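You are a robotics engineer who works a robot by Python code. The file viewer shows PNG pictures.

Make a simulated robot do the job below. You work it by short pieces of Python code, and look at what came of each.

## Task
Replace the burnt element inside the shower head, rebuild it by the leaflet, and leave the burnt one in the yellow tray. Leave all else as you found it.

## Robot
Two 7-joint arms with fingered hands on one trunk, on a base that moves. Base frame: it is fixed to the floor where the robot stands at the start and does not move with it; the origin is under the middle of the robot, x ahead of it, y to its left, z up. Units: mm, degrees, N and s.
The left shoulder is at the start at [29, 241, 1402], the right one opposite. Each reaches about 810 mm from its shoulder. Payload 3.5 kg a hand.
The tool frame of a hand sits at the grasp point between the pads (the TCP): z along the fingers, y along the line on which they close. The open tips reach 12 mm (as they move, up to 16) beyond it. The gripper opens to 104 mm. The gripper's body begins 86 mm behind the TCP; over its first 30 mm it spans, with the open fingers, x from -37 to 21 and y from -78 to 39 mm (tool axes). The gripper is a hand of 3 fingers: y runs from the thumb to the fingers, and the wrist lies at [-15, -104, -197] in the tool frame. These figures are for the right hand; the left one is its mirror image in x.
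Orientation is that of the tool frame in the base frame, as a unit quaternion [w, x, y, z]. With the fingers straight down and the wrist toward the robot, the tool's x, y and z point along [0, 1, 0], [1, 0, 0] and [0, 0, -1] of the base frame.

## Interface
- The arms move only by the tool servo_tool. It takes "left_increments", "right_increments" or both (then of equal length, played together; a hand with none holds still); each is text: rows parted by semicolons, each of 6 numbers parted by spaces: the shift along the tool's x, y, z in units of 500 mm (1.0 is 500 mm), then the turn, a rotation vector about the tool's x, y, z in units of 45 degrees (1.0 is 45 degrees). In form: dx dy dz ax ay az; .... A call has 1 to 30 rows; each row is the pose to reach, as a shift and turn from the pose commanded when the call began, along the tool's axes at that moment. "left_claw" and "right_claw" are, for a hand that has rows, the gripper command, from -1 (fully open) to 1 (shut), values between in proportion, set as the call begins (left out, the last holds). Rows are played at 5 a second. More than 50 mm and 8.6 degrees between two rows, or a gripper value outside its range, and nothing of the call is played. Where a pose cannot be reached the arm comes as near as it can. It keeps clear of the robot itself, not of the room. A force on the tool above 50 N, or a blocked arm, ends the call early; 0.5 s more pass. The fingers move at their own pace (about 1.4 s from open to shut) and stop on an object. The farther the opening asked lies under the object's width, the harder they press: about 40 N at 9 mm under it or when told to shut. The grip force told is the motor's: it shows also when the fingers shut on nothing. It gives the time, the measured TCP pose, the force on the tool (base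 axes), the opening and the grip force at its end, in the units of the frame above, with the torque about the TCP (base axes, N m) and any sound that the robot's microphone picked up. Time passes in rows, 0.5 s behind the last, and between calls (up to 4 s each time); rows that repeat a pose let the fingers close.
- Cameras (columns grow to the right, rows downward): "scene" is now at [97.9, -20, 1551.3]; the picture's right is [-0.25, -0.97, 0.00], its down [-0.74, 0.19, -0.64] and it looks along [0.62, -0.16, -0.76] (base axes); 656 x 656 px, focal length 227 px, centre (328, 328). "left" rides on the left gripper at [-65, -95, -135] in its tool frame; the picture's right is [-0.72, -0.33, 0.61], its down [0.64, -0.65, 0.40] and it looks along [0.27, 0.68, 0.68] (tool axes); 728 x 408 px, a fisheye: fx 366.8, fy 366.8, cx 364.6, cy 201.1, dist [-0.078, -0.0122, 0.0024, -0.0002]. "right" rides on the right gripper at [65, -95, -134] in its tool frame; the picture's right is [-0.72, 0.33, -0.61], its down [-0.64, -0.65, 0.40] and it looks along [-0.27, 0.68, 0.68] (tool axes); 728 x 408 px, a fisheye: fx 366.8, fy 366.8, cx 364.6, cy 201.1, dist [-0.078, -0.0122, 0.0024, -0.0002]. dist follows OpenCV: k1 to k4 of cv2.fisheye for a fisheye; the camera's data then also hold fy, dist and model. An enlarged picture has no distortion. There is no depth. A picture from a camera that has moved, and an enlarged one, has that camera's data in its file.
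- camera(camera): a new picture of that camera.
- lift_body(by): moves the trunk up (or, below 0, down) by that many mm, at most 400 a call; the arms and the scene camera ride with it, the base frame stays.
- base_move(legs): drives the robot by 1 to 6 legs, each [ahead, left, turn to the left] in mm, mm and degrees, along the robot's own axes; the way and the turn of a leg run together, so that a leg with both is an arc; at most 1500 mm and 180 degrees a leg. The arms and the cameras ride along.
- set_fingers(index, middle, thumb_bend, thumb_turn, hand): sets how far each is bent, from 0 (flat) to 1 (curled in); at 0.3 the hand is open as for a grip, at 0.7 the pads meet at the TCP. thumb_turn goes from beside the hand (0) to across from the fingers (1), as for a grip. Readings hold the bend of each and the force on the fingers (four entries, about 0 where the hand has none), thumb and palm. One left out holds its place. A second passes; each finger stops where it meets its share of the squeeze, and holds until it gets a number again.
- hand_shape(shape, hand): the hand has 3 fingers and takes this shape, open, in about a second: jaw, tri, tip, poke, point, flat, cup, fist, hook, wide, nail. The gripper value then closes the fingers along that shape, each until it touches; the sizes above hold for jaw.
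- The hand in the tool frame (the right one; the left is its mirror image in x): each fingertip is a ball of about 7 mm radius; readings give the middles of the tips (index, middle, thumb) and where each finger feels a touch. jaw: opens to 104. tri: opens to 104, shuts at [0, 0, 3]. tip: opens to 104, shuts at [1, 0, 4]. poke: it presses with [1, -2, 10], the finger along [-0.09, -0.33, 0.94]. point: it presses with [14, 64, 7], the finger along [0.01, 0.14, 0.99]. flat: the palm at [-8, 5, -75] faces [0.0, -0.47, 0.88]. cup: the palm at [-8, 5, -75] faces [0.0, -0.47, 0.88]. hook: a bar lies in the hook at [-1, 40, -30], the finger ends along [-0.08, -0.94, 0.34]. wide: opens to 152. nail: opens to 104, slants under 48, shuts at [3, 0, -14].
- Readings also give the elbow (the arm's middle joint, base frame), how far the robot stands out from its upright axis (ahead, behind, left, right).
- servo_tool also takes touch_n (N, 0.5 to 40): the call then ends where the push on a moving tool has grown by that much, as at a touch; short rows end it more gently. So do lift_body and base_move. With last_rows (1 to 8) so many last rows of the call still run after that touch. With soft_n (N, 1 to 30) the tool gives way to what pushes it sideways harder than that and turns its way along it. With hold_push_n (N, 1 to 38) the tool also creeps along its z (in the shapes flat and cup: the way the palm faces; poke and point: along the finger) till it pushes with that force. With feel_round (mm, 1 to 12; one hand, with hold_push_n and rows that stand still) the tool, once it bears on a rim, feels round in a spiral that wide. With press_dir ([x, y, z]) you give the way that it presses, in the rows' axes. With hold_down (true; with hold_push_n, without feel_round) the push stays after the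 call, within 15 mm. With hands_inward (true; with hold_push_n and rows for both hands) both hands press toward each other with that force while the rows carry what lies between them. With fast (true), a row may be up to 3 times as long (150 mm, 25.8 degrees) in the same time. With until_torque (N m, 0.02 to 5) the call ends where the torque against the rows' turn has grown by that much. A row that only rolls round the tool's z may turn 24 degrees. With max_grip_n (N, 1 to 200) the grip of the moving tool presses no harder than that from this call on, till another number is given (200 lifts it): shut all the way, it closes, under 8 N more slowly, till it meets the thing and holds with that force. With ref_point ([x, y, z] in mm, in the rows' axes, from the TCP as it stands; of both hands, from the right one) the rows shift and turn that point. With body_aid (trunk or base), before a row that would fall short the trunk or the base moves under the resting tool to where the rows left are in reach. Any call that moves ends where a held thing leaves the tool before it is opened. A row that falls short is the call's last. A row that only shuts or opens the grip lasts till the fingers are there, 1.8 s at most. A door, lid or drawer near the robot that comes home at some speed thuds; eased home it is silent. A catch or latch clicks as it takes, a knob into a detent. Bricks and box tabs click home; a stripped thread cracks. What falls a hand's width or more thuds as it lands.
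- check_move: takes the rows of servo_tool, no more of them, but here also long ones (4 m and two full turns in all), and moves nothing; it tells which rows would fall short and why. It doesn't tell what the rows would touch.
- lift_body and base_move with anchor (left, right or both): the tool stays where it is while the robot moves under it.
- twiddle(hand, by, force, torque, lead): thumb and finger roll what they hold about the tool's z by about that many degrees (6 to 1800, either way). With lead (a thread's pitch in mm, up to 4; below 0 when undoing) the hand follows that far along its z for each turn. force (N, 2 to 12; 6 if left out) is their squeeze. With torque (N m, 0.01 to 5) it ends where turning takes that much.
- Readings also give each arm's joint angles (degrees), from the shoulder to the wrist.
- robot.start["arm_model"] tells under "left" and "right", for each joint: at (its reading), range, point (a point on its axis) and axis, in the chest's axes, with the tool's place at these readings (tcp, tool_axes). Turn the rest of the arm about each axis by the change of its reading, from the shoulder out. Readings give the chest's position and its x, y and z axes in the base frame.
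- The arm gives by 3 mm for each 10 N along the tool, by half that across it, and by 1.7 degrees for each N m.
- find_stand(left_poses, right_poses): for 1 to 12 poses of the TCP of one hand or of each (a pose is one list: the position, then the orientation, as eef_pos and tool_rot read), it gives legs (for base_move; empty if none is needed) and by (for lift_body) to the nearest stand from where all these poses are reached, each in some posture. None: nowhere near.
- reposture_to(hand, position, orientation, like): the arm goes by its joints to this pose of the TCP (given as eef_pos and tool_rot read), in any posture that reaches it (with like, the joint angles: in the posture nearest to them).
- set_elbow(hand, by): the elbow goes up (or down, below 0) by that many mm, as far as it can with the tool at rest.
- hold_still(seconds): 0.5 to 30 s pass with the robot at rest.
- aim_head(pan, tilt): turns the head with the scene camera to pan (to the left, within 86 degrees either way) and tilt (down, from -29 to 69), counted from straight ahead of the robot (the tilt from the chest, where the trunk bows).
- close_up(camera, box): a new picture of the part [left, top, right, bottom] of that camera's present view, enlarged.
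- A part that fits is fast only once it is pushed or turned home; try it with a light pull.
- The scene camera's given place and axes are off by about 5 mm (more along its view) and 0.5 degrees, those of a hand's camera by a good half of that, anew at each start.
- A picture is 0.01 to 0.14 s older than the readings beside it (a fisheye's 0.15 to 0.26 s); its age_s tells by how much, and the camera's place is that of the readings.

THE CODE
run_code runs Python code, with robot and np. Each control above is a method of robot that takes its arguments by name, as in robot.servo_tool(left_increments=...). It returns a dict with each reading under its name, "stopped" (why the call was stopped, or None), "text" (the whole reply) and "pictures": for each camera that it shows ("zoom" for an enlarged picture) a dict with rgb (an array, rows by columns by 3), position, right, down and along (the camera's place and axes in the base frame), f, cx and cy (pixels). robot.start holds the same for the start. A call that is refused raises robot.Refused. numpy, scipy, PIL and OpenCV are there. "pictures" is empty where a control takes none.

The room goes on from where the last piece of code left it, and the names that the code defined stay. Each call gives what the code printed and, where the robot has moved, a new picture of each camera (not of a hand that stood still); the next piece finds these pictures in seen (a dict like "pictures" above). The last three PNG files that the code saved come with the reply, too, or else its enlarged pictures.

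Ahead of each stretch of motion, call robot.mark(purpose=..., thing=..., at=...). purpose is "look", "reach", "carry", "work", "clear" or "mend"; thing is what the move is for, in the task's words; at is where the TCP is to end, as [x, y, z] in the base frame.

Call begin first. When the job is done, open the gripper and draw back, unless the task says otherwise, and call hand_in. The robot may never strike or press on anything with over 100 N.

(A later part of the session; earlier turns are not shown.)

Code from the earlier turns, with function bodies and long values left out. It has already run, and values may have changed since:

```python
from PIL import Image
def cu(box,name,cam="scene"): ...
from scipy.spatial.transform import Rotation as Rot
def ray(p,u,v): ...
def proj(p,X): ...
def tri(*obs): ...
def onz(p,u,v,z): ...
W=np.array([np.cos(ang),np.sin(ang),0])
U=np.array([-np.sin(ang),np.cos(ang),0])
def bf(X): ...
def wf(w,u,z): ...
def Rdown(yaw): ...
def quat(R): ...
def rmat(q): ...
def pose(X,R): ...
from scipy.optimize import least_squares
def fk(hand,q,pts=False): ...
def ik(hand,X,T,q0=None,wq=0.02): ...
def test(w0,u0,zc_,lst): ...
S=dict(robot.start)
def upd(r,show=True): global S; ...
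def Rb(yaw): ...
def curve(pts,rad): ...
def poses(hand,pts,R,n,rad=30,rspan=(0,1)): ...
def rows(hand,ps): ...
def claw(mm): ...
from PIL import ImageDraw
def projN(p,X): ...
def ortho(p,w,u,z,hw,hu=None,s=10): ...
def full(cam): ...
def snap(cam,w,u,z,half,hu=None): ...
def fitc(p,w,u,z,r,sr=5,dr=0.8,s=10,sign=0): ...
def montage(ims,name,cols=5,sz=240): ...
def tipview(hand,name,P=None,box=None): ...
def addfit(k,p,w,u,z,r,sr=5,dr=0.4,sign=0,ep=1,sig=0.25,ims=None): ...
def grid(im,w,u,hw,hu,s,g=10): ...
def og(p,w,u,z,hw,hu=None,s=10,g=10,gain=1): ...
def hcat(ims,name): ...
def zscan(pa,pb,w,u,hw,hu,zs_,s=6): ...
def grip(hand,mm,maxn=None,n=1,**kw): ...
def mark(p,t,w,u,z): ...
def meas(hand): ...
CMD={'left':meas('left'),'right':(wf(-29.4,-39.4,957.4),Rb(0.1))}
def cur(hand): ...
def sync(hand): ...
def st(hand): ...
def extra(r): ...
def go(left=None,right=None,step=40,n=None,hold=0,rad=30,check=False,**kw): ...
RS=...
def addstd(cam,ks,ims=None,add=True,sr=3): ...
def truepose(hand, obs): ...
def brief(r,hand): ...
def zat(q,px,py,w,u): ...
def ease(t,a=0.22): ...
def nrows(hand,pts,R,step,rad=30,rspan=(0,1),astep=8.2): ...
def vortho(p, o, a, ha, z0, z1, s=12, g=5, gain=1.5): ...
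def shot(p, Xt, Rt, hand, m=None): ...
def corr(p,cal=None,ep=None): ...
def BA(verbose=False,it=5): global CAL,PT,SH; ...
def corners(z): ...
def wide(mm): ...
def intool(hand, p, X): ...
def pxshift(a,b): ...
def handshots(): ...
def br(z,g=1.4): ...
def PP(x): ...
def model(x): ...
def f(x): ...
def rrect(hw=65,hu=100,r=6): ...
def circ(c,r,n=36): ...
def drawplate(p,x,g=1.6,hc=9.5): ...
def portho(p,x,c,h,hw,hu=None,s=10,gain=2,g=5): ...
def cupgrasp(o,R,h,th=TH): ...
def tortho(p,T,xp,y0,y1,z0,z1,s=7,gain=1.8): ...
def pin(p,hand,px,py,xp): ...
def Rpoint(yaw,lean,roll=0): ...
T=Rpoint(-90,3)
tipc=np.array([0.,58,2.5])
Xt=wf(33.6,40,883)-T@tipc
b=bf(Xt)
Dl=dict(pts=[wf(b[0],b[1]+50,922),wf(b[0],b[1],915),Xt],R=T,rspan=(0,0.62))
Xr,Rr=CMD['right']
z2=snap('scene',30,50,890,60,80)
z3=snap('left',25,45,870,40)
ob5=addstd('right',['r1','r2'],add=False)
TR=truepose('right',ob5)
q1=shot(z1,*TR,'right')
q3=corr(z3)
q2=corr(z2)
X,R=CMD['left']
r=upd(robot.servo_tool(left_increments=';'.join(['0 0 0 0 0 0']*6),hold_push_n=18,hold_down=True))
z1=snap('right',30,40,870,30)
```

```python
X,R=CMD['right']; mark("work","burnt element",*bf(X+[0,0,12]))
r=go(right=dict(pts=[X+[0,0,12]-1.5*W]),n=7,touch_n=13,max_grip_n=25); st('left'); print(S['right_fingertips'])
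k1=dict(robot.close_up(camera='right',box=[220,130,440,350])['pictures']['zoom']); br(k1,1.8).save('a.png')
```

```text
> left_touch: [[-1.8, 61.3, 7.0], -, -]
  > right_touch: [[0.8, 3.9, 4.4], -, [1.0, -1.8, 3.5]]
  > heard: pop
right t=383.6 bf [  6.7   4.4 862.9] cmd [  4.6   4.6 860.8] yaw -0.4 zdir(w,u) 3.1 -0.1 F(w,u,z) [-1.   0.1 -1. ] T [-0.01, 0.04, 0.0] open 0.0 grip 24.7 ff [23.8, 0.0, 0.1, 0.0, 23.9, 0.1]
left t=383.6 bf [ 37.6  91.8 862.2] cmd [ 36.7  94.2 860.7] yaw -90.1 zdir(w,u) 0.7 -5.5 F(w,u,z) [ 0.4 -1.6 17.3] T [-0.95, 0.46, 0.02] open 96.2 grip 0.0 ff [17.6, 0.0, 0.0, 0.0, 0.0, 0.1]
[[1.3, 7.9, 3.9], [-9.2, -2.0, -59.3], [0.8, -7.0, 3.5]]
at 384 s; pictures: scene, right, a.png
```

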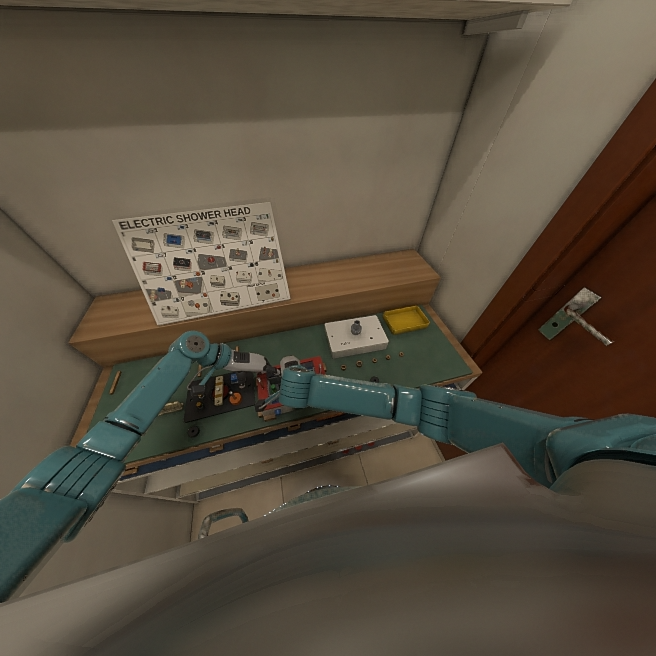

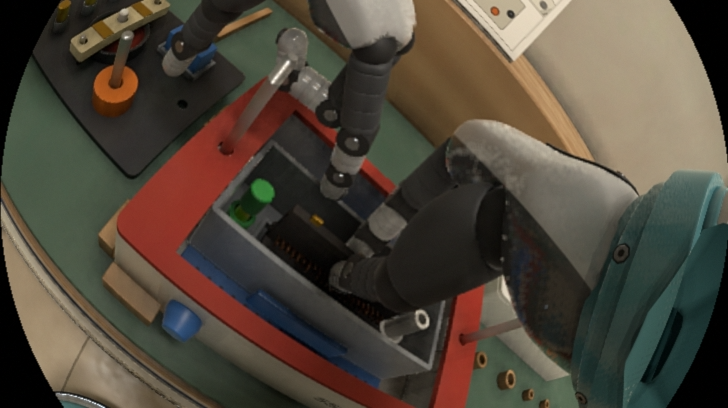

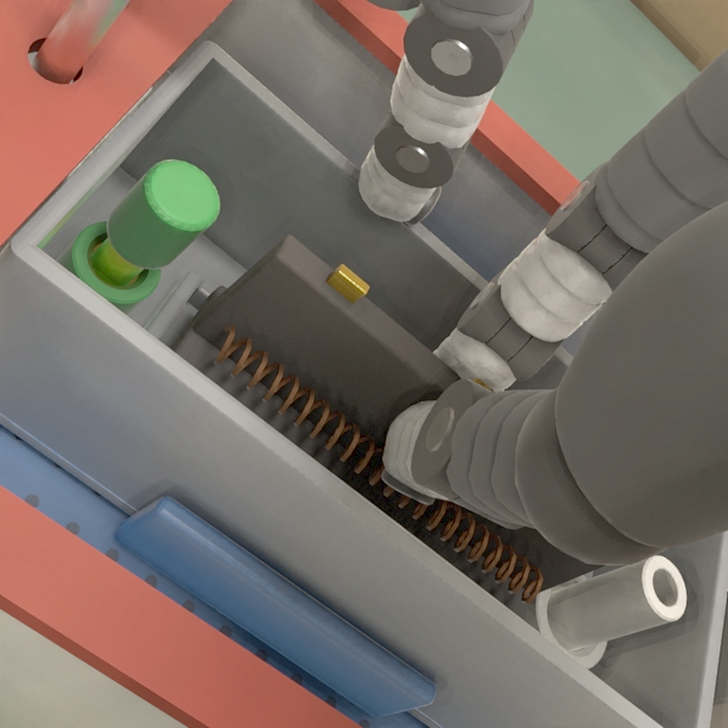

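```python
sync('left'); X,R=CMD['left']; Xr,Rr=CMD['right']
mark("clear","heating chamber",*bf(X+[0,0,45]))
go(left=dict(pts=[X+[0,0,48]+6*U]),right=dict(pts=[Xr+[0,0,14]]),n=7)
full('right'); full('scene'); full('left')
ob5=addstd('right',['r1','r2','r3','r4'],add=False); TR=truepose('right',ob5); addstd('right',['green','tube'],add=False)
i6=shot(snap('right',5,5,850,32,75),*TR,'right'); og(i6,6,5,861.2,36,76,s=7,gain=2,g=5).save('a.png')
```

```text
> right_touch: [[1.2, 4.0, 4.3], -, [1.0, -1.6, 3.3]]
left t=386.7 bf [ 36.2 101.3 898.8] cmd [ 37.6  97.8 910.2] yaw -90.1 zdir(w,u) 0.1 -2.9 F(w,u,z) [ 0.1  0.4 -0.6] T [-0.02, 0.01, -0.01] open 99.0 grip 0.0 ff [0.1, 0.1, 0.0, 0.1, 0.0, 0.0]
right t=386.7 bf [  6.5   4.7 876.2] cmd [  4.6   4.6 874.8] yaw -0.3 zdir(w,u) 3.0 -0.1 F(w,u,z) [ 0.4 -0.6 -0.2] T [-0.03, -0.01, -0.01] open 0.0 grip 24.9 ff [23.9, 0.1, 0.1, 0.0, 23.7, 0.1]
  right r1 [-1.1  1.1  0. ] 4.76
  right r2 [-1.1  1.4  0. ] 6.74
  right r3 [-1.1  1.8  0. ] 3.74
  right r4 [-1.2  2.2  0. ] 3.75
  true [  6.9   4.7 876.8] cmd [  4.6   4.6 874.8] read [  6.5   4.7 876.2] drot [-0.1  0.  -0. ] cost 0.5
  right green [-0.6  2.2  0. ] 6.37
  right tube [-0.6  2.4  0. ] 3.47
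at 387 s; pictures: scene, right, left, a.png
```

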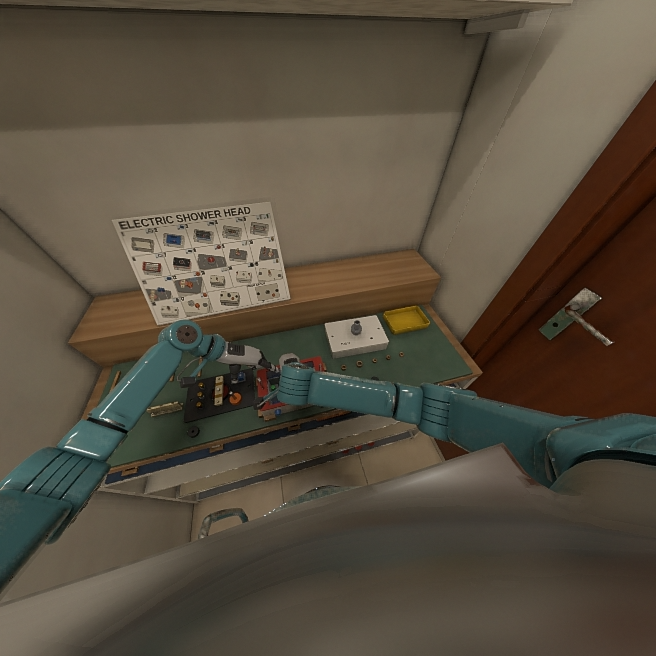

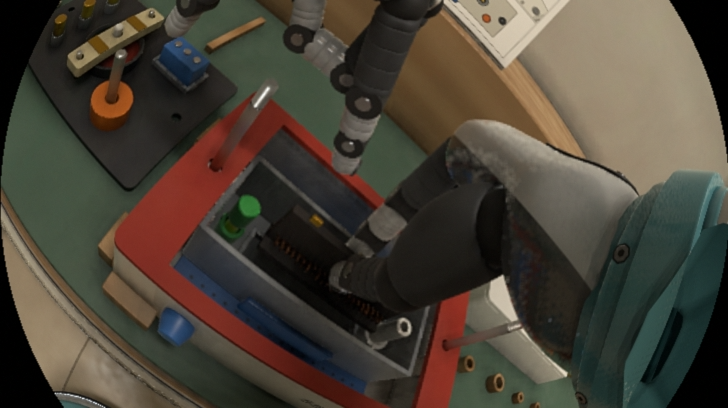

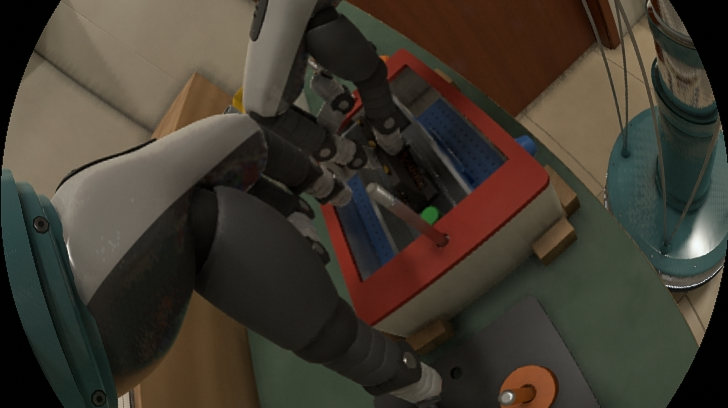

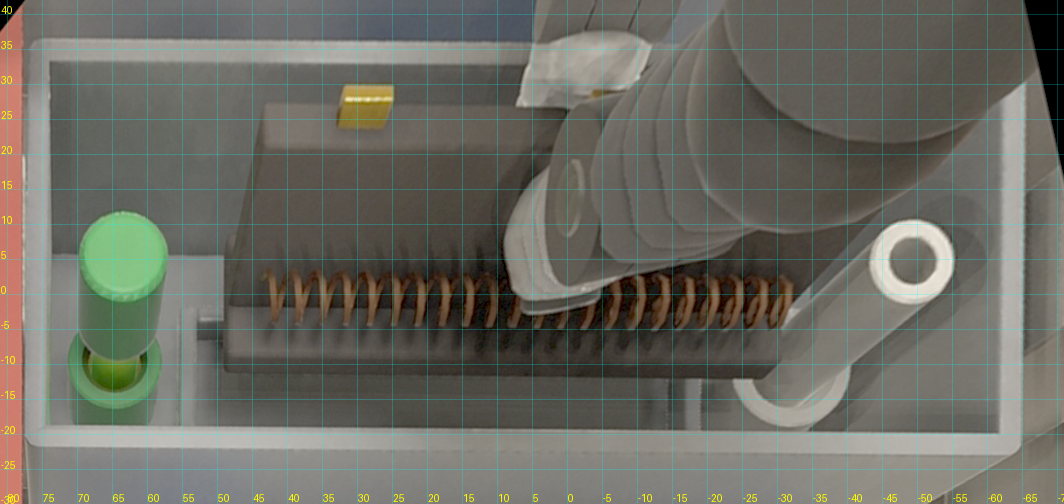

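```python
sync('left'); X,R=CMD['left']; CMD['right']=TR; Xr,Rr=CMD['right']; b=bf(Xr)
Dl=dict(pts=[X+[0,0,25]+60*U,wf(39.5,380,920),wf(39.5,380,880)],R=Rb(-0.3),rspan=(0.12,0.92),mm=16)
Dr=dict(pts=[wf(b[0],b[1],985),wf(166,-448,965),wf(166,-448,852)])
go(Dl,Dr,check=True,rad=32)
mark("carry","burnt element",166,-448,843)
go(Dl,Dr,rad=32)
full('right'); full('scene'); full('left')
br(snap('right',170,-455,825,65,85),1.3).save('a.png')
n1=snap('left',39.5,380,835,25,50); n2=snap('scene',39.5,380,835,25,50)
```

```text
22 every row is in reach
left fingertips at the last pose, as now bent (base frame): [[926.0, 100.0, 878.0], [873.0, 132.0, 927.0], [818.0, 146.0, 878.0]]
right fingertips at the last pose, as now bent (base frame): [[676.0, -692.0, 849.0], [659.0, -696.0, 912.0], [662.0, -686.0, 849.0]]
  > right_touch: [[1.3, 2.8, 3.1], -, [-0.5, -2.9, 2.9]]
left t=391.4 bf [ 40.8 377.8 880.5] cmd [ 39.5 380.  880. ] yaw -0.2 zdir(w,u) 0.1 -0.1 F(w,u,z) [-0.6  0.2 -0.5] T [0.01, 0.02, 0.04] open 17.0 grip 0.0 ff [0.0, 0.1, 0.0, 0.1, 0.0, 0.1]
right t=391.4 bf [ 165.2 -449.1  853.7] cmd [ 166. -448.  852.] yaw -0.3 zdir(w,u) 3.1 -0.1 F(w,u,z) [-0.5  0.7 -0.3] T [0.0, -0.03, -0.02] open 0.5 grip 25.2 ff [25.4, 0.0, 0.0, 0.0, 25.3, 0.0]
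at 391 s; pictures: scene, right, left, a.png
```

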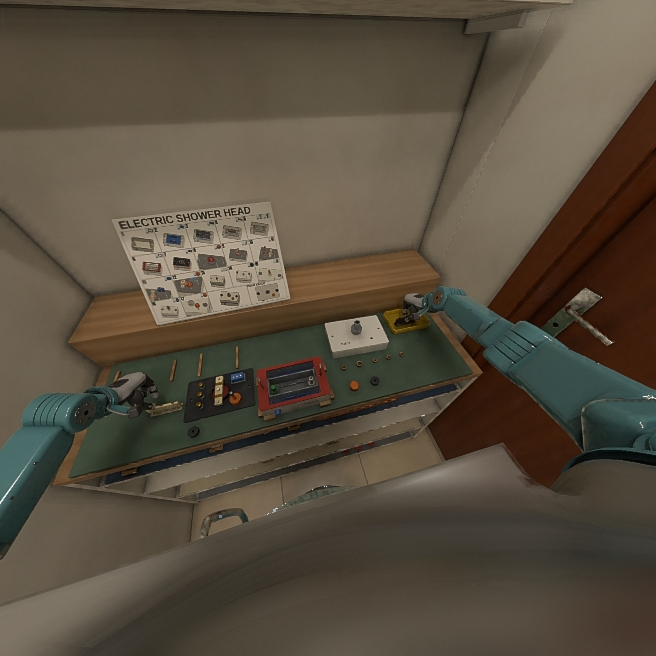

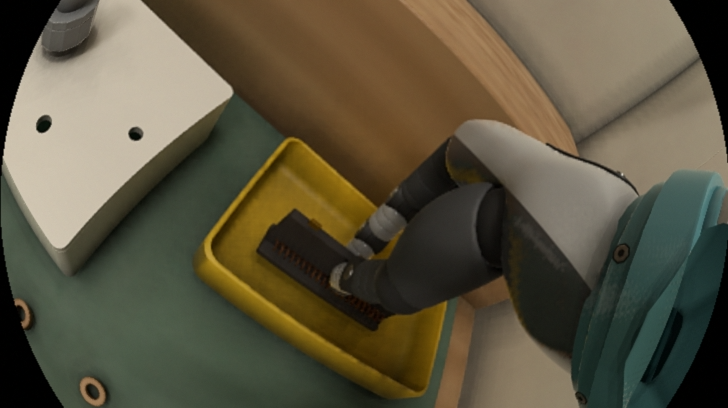

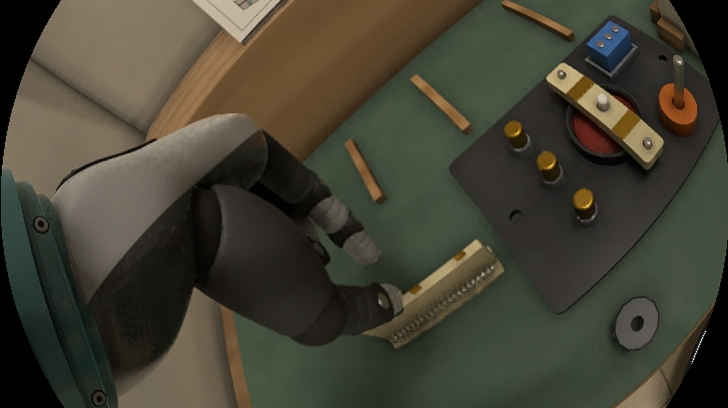

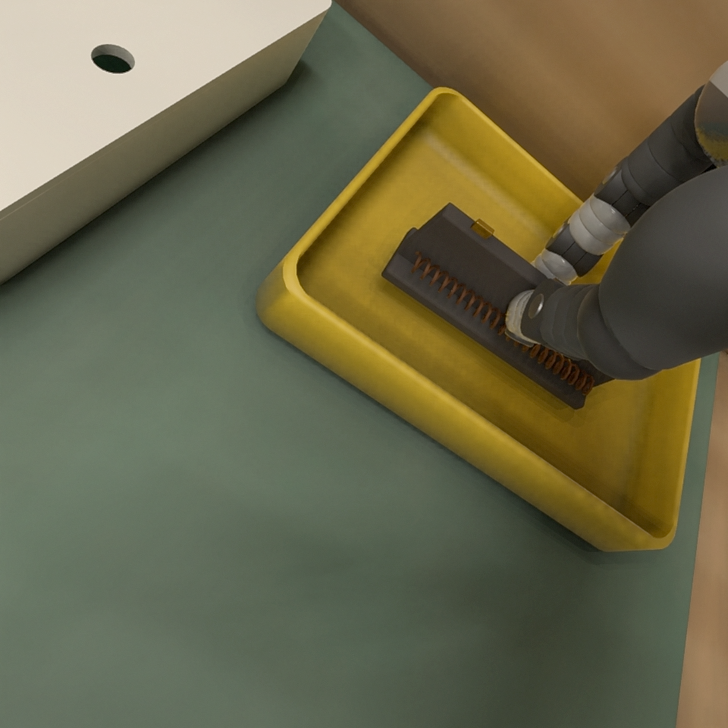

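```python
X,R=CMD['right']
go(right=dict(pts=[X+[0,0,-15]]),n=5,touch_n=2)
full('scene'); full('left')
n1=snap('left',39.5,380,835,25,50); n2=snap('scene',39.5,380,835,25,50)
def vcat(ims,name):
    M=Image.new('RGB',(max(i.size[0] for i in ims),sum(i.size[1] for i in ims))); y=0
    for i in ims: M.paste(i,(0,y)); y+=i.size[1]
    M.save(name)
vcat([og(n1,33,380,843,24,55,s=9,g=5,gain=1.3),og(n2,33,380,843,24,55,s=9,g=5,gain=1.3)],'a.png')
i7=snap('scene',5,5,835,35,75); og(i7,15,5,829,30,70,s=8,g=5,gain=2.2).save('b.png'); br(i7,1.9).save('c.png')
print(bf(corr(n1)['position']),bf(corr(n2)['position']))
```

```text
STOPPED: stopped in row 4 (right hand): the force on the tool changed by as much as was asked; the commanded pose now lies on the row's line, as far along as the tool got
  > right_touch: [[1.3, 2.8, 3.8], -, [-0.4, -2.7, 3.0]]
  > stopped in row 4 (right hand): the force on the tool changed by as much as was asked; the commanded pose now lies on the row's line, as far along as the tool got
right t=392.7 bf [ 164.5 -450.5  844.3] cmd [ 164.5 -450.5  844.3] yaw -0.3 zdir(w,u) 2.9 -0.0 F(w,u,z) [ 0.4 -0.2  0.6] T [-0.03, -0.02, 0.02] open 0.6 grip 24.8 ff [24.4, 0.1, 0.0, 0.0, 24.3, 0.0]
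[ -53.4  315.7 1009.4] [-324.3  -16.3 1479.3]
at 393 s; pictures: scene, right, a.png, b.png, c.png
```

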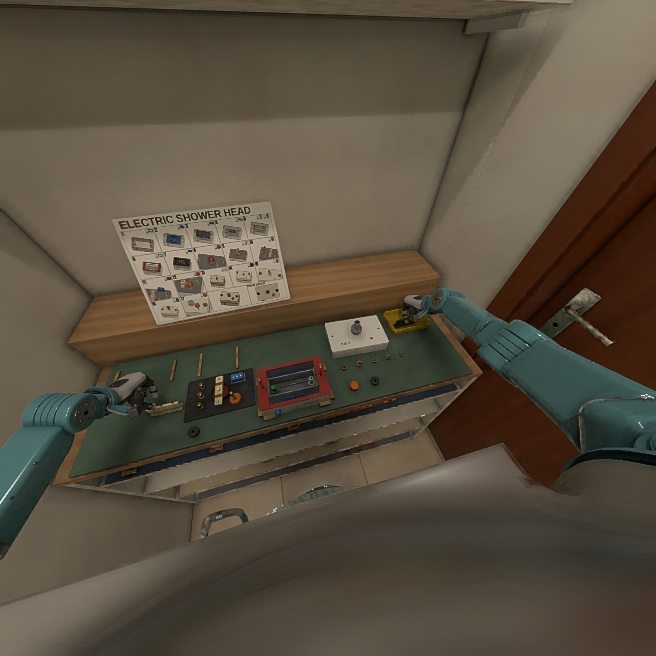

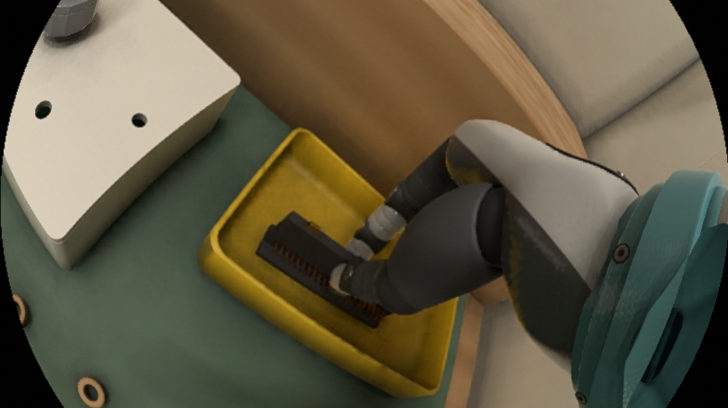

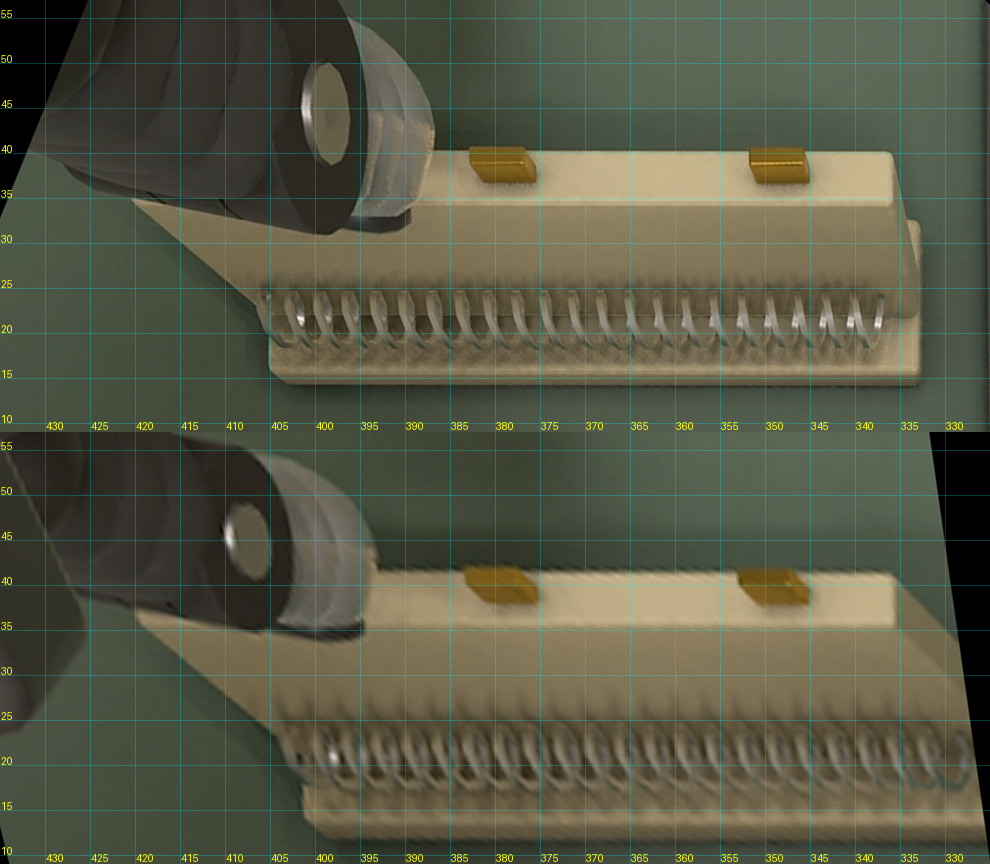

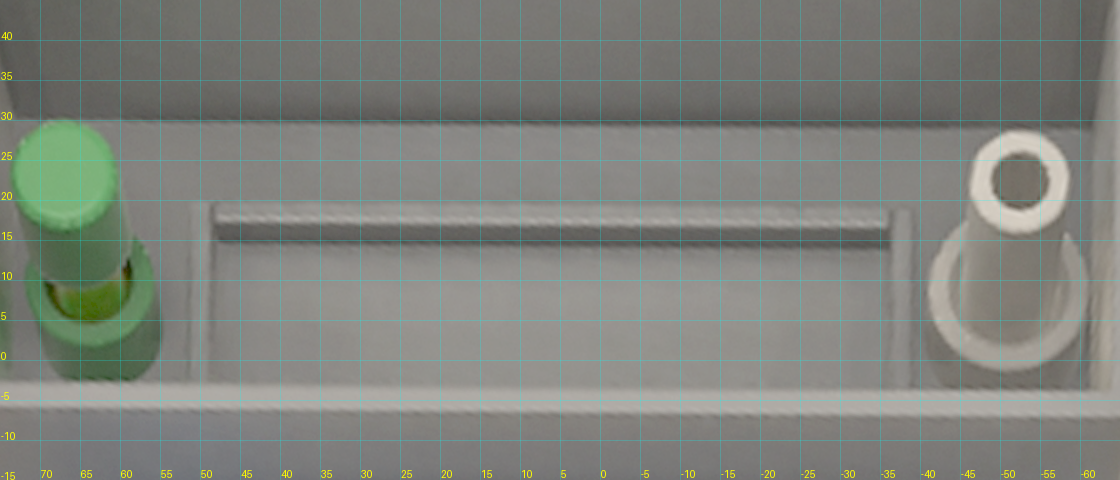

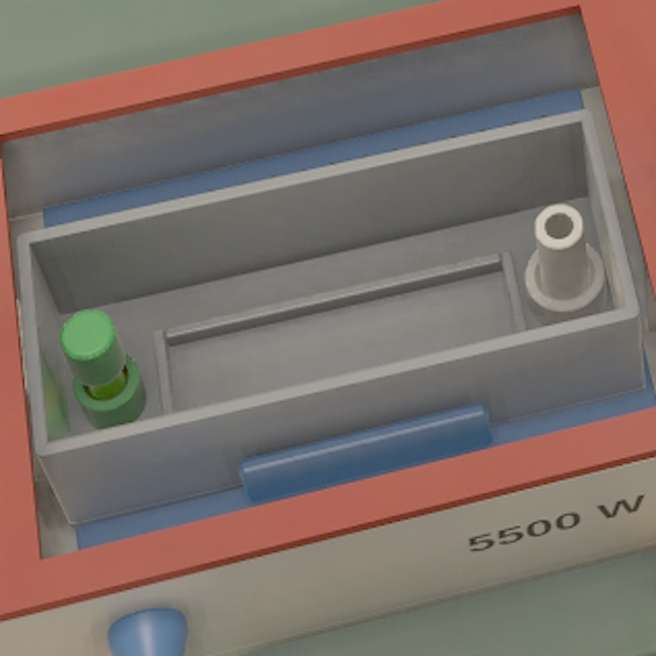

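```python
mark("clear","burnt element",165,-450,900)
grip('right',16)
sync('left'); Xr,Rr=CMD['right']
Rt=Rb(-0.3)@Rot.from_rotvec([np.radians(-3),0,0]).as_matrix()
Dl=dict(pts=[wf(37.3,378,862),wf(37.3,378,842)],R=Rt,rspan=(0,0.6),mm=12)
Dr=dict(pts=[Xr+[0,0,105],wf(80,-215,962)],R=Rb(40),rspan=(0.25,1))
go(Dl,Dr,check=True,rad=40)
mark("reach","new element",37.3,378,842)
go(Dl,Dr,rad=40)
full('left'); n1=snap('left',39.5,370,835,25,45); full('scene'); n2=snap('scene',39.5,380,835,25,50)
vcat([og(n1,36,375,843,24,55,s=9,g=5,gain=1.3),og(n2,36,375,843,24,55,s=9,g=5,gain=1.3)],'a.png'); print(S['left_fingertips'])
```

```text
right t=394.0 bf [ 164.4 -450.6  844.3] cmd [ 164.5 -450.5  844.3] yaw -0.3 zdir(w,u) 2.9 -0.0 F(w,u,z) [-0.2  1.1 -0.4] T [0.0, 0.01, 0.0] open 15.6 grip 0.1 ff [0.0, 0.0, 0.0, 0.0, 0.0, 0.0]
  tips [[0.0, 14.9, 3.8], [-7.5, -4.1, -50.4], [-0.8, -16.6, 3.4]]
11 every row is in reach
left fingertips at the last pose, as now bent (base frame): [[884.0, 117.0, 839.0], [868.0, 134.0, 889.0], [855.0, 130.0, 838.0]]
right fingertips at the last pose, as now bent (base frame): [[695.0, -435.0, 960.0], [679.0, -449.0, 1014.0], [666.0, -444.0, 961.0]]
left t=396.7 bf [ 35.8 378.1 842.6] cmd [ 37.3 378.  842. ] yaw -0.2 zdir(w,u) 2.7 -0.0 F(w,u,z) [-0.1  0.6 -0.2] T [-0.04, 0.01, 0.0] open 12.6 grip 0.1 ff [0.1, 0.1, 0.0, 0.1, 0.0, 0.1]
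right t=396.7 bf [  79.2 -212.6  963.9] cmd [  80. -215.  962.] yaw 40.1 zdir(w,u) 0.2 -0.1 F(w,u,z) [-0.3  0.5 -1.5] T [-0.03, -0.01, -0.03] open 15.7 grip 0.0 ff [0.0, 0.0, 0.0, 0.0, 0.1, 0.0]
[[-0.7, 11.9, 3.8], [8.2, -4.0, -47.3], [-0.7, -13.0, 3.0]]
at 397 s; pictures: scene, right, left, a.png
```

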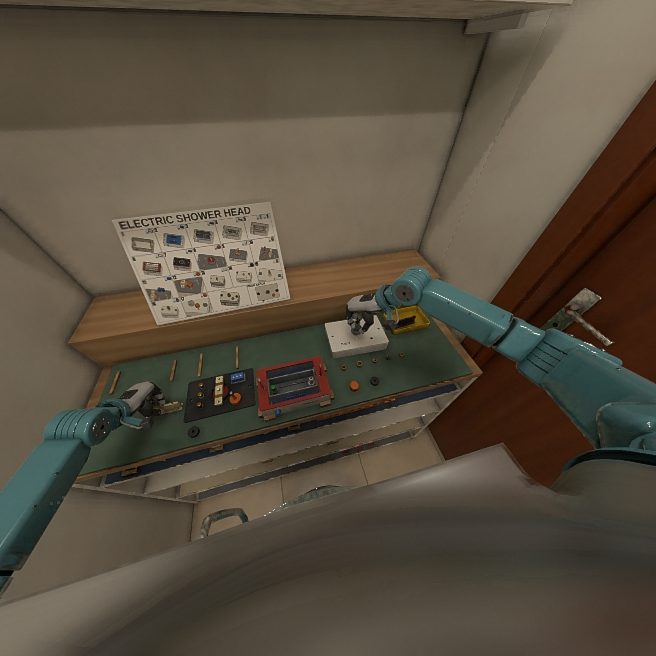

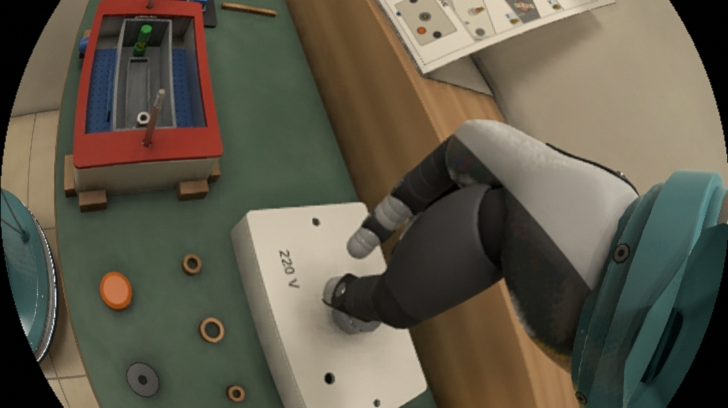

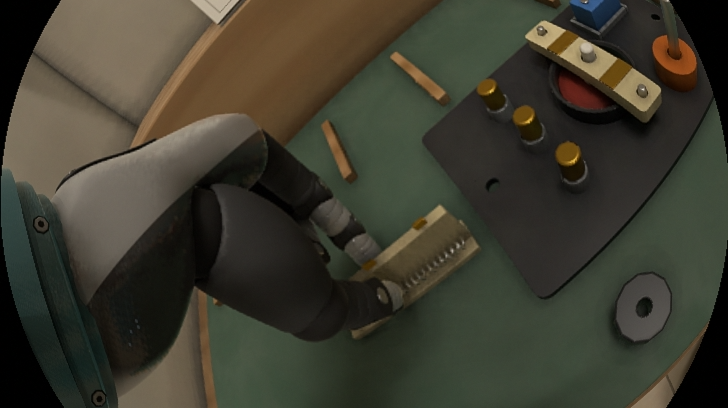

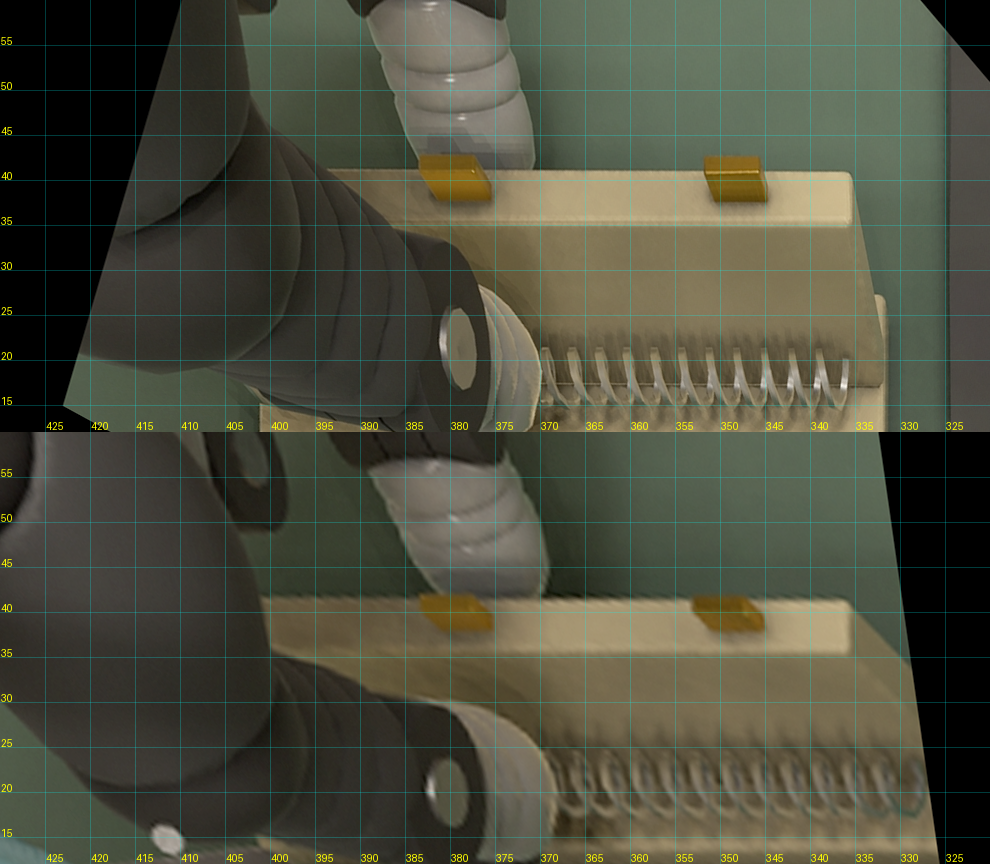

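```python
X,R=CMD['left']
go(left=dict(pts=[X+2.0*W+[0,0,-0.5]]),n=2)
grip('left',0,22,n=2)
full('left'); n1=snap('left',33,375,835,25,50); NEW_G=(n1,meas('left'))
ob7=addstd('right',['r1','r2','r3','tube'],add=False); TR=truepose('right',ob7[:3])
i8=shot(snap('right',6,6,835,32,62),*TR,'right')
vcat([og(n1,33,375,843,24,55,s=9,g=5,gain=1.3),og(i8,6,6,829,24,55,s=9,g=5,gain=2)],'a.png'); br(i8,1.8).save('b.png'); print(bf(i8['position']))
```

```text
left t=397.3 bf [ 36.5 378.3 840.4] cmd [ 39.3 378.  841.5] yaw -0.2 zdir(w,u) 2.7 -0.0 F(w,u,z) [ 0.1 -0.5 -0.3] T [-0.01, -0.01, 0.02] open 12.6 grip 0.1 ff [0.0, 0.1, 0.0, 0.0, 0.0, 0.0]
  > left_touch: [[-1.0, 3.5, 3.2], -, [-0.1, -2.4, 3.3]]
left t=398.8 bf [ 36.7 378.2 840.4] cmd [ 39.3 378.  841.5] yaw -0.2 zdir(w,u) 2.7 -0.0 F(w,u,z) [ 0.2 -0.2 -0.2] T [-0.01, -0.01, 0.0] open 3.9 grip 22.4 ff [19.8, 0.0, 0.0, 0.1, 19.7, 0.0]
  tips [[-1.2, 8.1, 3.2], [8.0, -3.6, -54.3], [-0.4, -6.2, 1.9]]
  right r1 [-0.4 -0.5  0. ] 4.8
  right r2 [-0.4 -0.5  0. ] 6.78
  right r3 [-0.5 -0.5  0. ] 3.81
  right tube [0.1 1.2 0. ] 3.5
  true [  79.5 -212.3  963.9] cmd [  80. -215.  962.] read [  79.2 -212.7  963.8] drot [ 0. -0.  0.] cost 0.3
[ -42.9 -227.1 1103.3]
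at 399 s; pictures: scene, left, a.png, b.png
```

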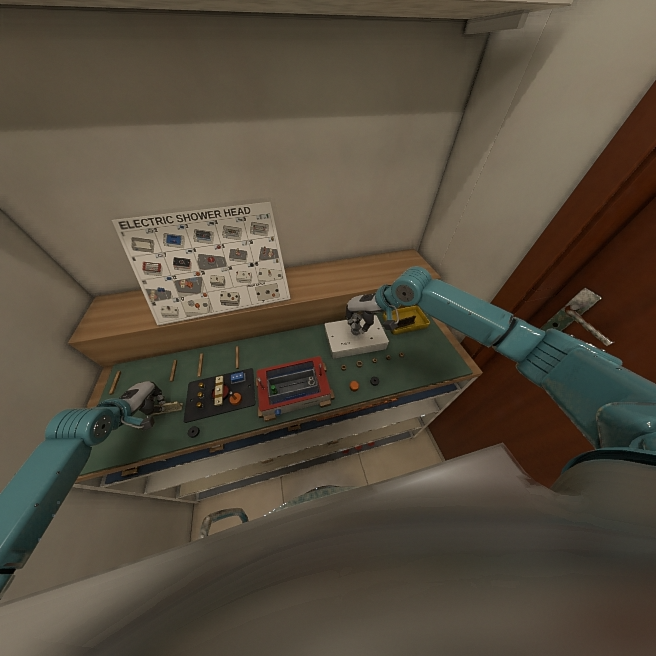

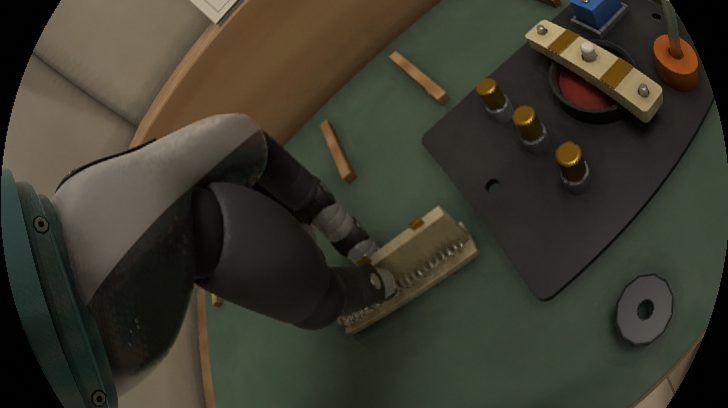

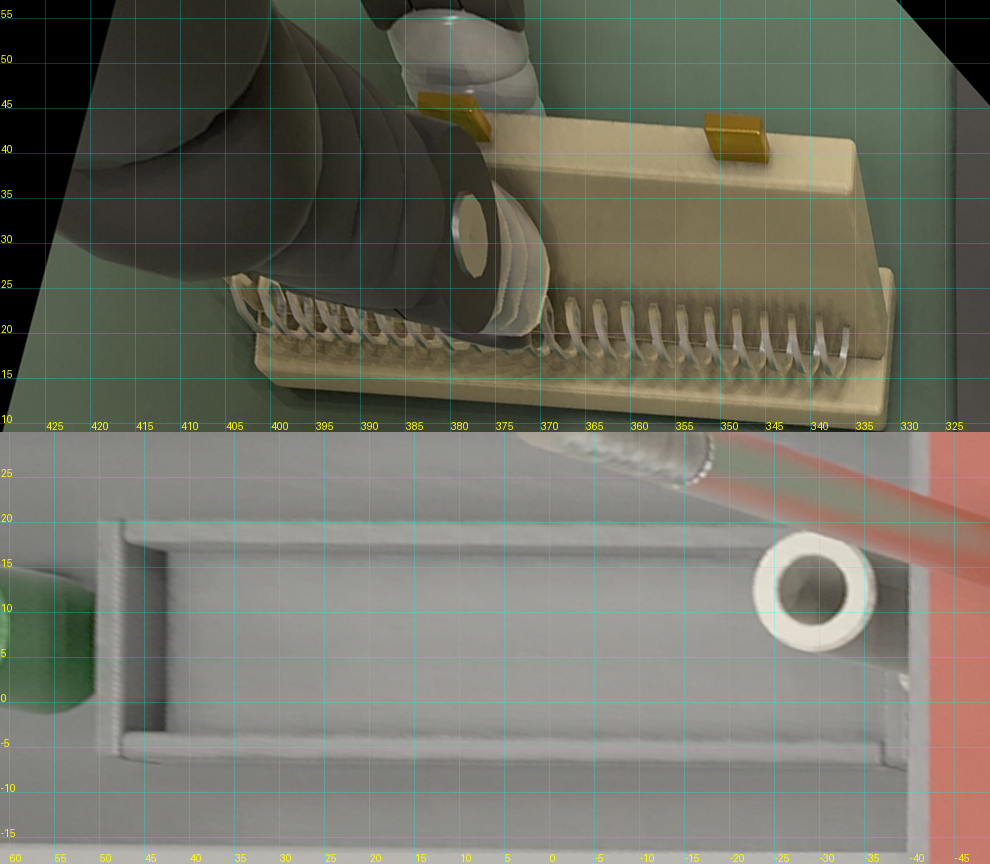

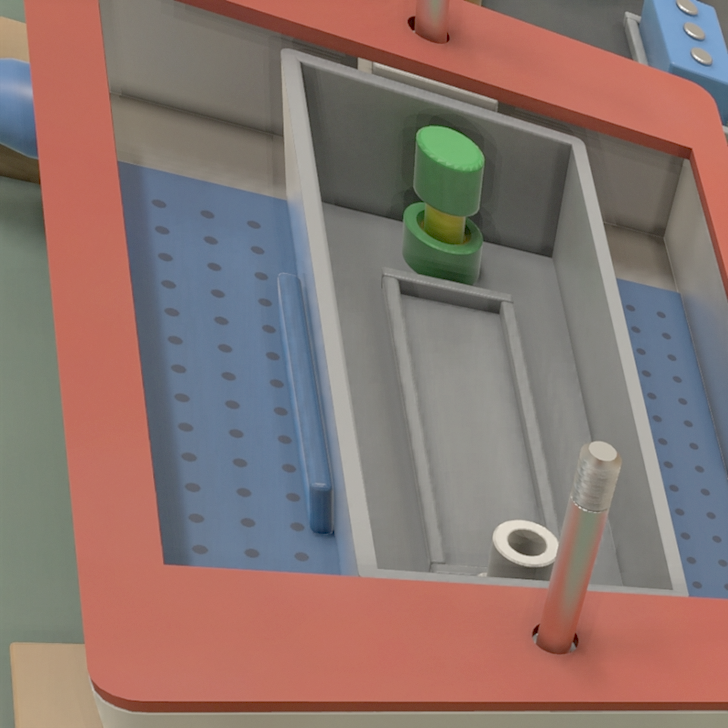

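```python
sync('left'); X,R=CMD['left']; b=bf(X)
Rn=Rot.from_rotvec([0,0,np.radians(3.0)]).as_matrix()@R
Dl=dict(pts=[wf(b[0],b[1],935),wf(10,130,985),wf(6.2,6.2,985),wf(6.2,6.2,897)],R=Rn)
go(Dl,check=True,rad=30)
mark("carry","new element",6.2,6.2,852)
go(Dl,rad=30)
full('left'); full('right'); full('scene')
ims=[]; obl=addstd('left',['r1','r2','tube'],ims,add=False); obr=addstd('right',['r1','r2','r3','tube'],ims,add=False); montage(ims,'c.png',8,140)
e1=snap('left',6,0,882,28,52); br(e1,1.3).save('a.png'); e2=snap('right',6,6,885,22,48); br(e2,1.3).save('b.png')
```

```text
18 every row is in reach
left fingertips at the last pose, as now bent (base frame): [[706.0, -212.0, 896.0], [696.0, -198.0, 952.0], [693.0, -206.0, 896.0]]
  > left_touch: [[-1.0, 4.3, 3.1], -, [-0.7, -1.6, 3.0]]
left t=402.9 bf [  6.7   8.6 899.3] cmd [  6.2   6.2 897. ] yaw 2.6 zdir(w,u) 2.7 0.2 F(w,u,z) [ 0.3 -0.4 -0.4] T [-0.03, 0.01, -0.02] open 3.9 grip 22.2 ff [19.8, 0.0, 0.0, 0.0, 19.7, 0.0]
  left r1 [0.7 1.8 0. ] 4.77
  left r2 [0.7 2.1 0. ] 6.75
  left tube [1.1 3.  0. ] 3.49
  right r1 [-0.5 -0.7  0. ] 4.8
  right r2 [-0.5 -0.7  0. ] 6.78
  right r3 [-0.5 -0.7  0. ] 3.8
  right tube [0. 1. 0.] 3.49
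at 403 s; pictures: scene, left, c.png, a.png, b.png
```

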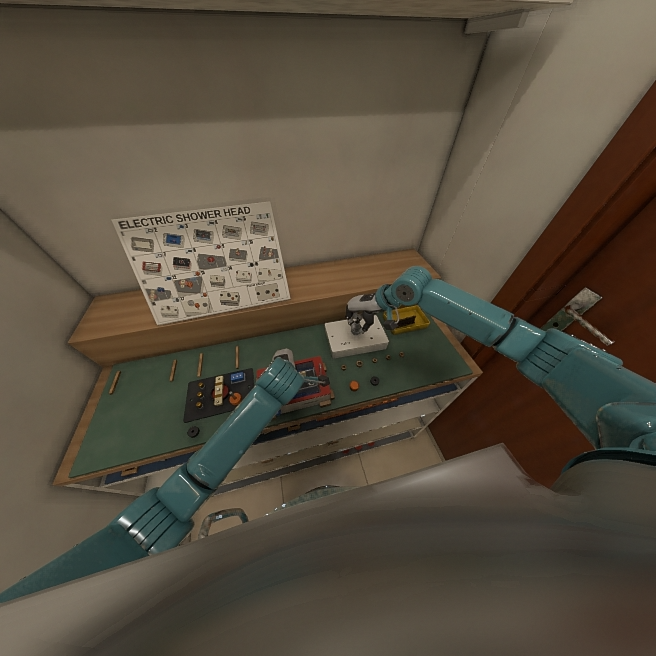

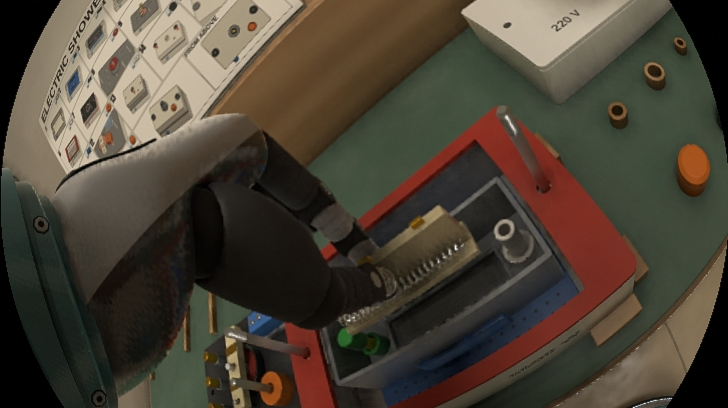

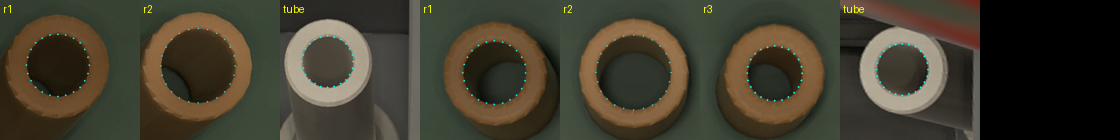

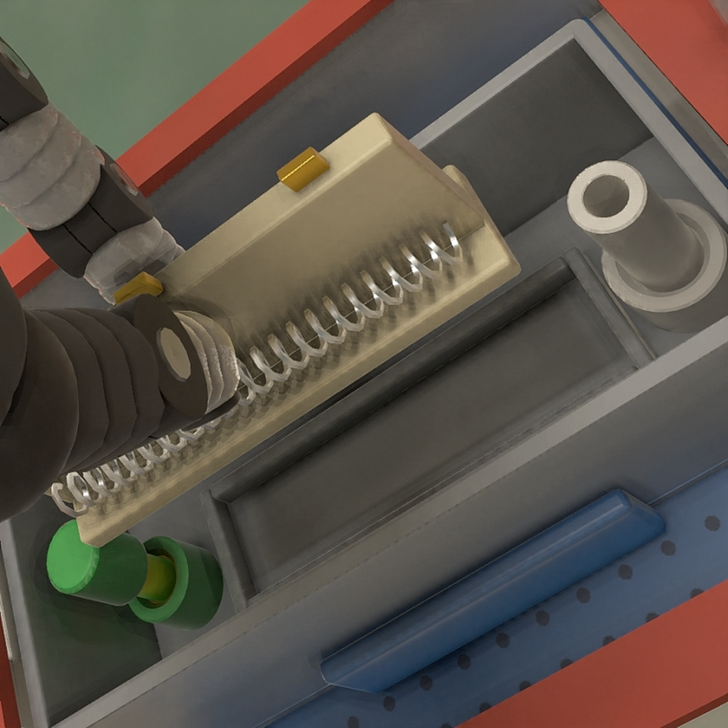

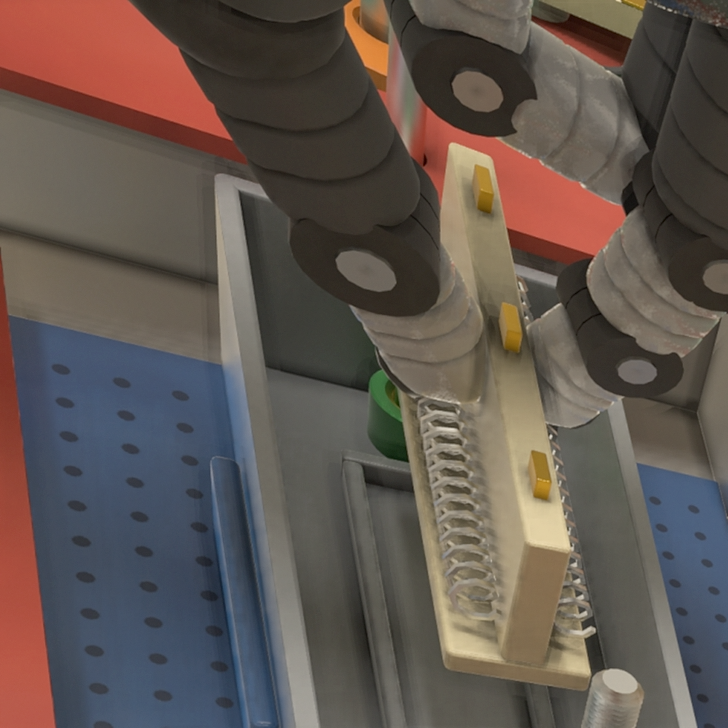

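```python
TR=truepose('right',obr[:3])
X_,r_,I=fitc(shot(obr[3][1],*TR,'right'),*PT['tube'],3.5,3,.2,sign=1); print(X_); PT['tube2']=X_.copy(); RS['tube2']=RS['tube']
obl2=obl[:2]+[('tube2',)+obl[2][1:]]; TL=truepose('left',obl2)
f1=shot(e1,*TL,'left'); f2=shot(e2,*TR,'right')
def EM(d): 
    hw,hl,ht,H_,bw=d
    return dict(tBR=[bw,-hl,H_],tFR=[-bw,-hl,H_],tFL=[-bw,hl,H_],tBL=[bw,hl,H_],fFRt=[-hw,-hl,ht],fFRb=[-hw,-hl,0],fBRt=[hw,-hl,ht],fBRb=[hw,-hl,0],fFLt=[-hw,hl,ht],fFLb=[-hw,hl,0])
eo=[('tBR',f1,376,111),('tFR',f1,389,139),('fFRb',f1,523,272),('fBRt',f1,451,163),('fFLb',f1,92,549),('fFLt',f1,79,541),
    ('tFR',f2,526,546),('tBR',f2,571,549),('tFL',f2,449,142),('tBL',f2,493,155),('fFRt',f2,442,654),('fFRb',f2,445,669),('fBRt',f2,591,676),('fBRb',f2,589,691)]
def fitel(eo,x0,free=True):
    def f(x):
        o,R=PP(x); M=EM(x[6:]); return np.r_[np.concatenate([projN(p,o+R@np.array(M[k]))-[a,b] for k,p,a,b in eo])/1.5,(x[6:]-ED)/(np.array([.5,.3,.5,1,.2]) if free else 1e-3)]
    s=least_squares(f,np.r_[x0,ED],loss='soft_l1',f_scale=2); print(np.round(s.x,2),np.round(s.fun[:-5]*1.5,1)); return s.x
ED=np.array([10,42,3,30,3.]); EX=fitel(eo,[6,6,870,0,0,0]); ED=EX[6:].copy()
SL=np.array([6.6,6.0,828.3,0,0,-0.65])
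def drawel(p,x,sl=SL,g=1.3):
    I=br(p,g); d=ImageDraw.Draw(I,'RGBA'); o,R=PP(x); hw,hl,ht,H_,bw=ED
    def rect(o,R,a,b,z,col): d.line([tuple(v) for v in projN(p,o+np.array([[a,b,z],[a,-b,z],[-a,-b,z],[-a,b,z],[a,b,z]])@R.T)],fill=col)
    rect(o,R,hw,hl,0,(255,0,255,200)); rect(o,R,bw,hl,H_,(255,0,255,200))
    o,R=PP(sl); rect(o,R,10.6,42.6,0,(0,255,255,200)); rect(o,R,13.1,45.1,0,(0,255,255,120)); rect(o,R,26,68,861.2-sl[2],(255,255,0,150))
    return I
drawel(f1,EX).save('a.png'); drawel(f2,EX).save('b.png')
```

```text
true [  79.6 -212.3  963.9] cmd [  80. -215.  962.] read [  79.2 -213.   963.8] drot [ 0. -0.  0.] cost 0.5
[  6.3 -51.1 859.2]
  true [  5.8   7.4 899.8] cmd [  6.2   6.2 897. ] read [  6.7   8.6 899.3] drot [-0.1  0.1 -0.1] cost 1.8
[  7.    5.2 872.6   0.3   1.3  -1.2  10.   41.8   3.5  31.9   2.8] [-0.2 -0.5  3.3  0.8 -1.  -0.4  0.2 -0.3  1.1 -0.3  0.1  3.2 -0.1 -3.9 -0.8  2.7  2.  -1.7 -0.2  0.9  4.4 -0.4 -1.  -1.6  0.9  1.5 -0.7 -0.7]
at 403 s; pictures: a.png, b.png
```

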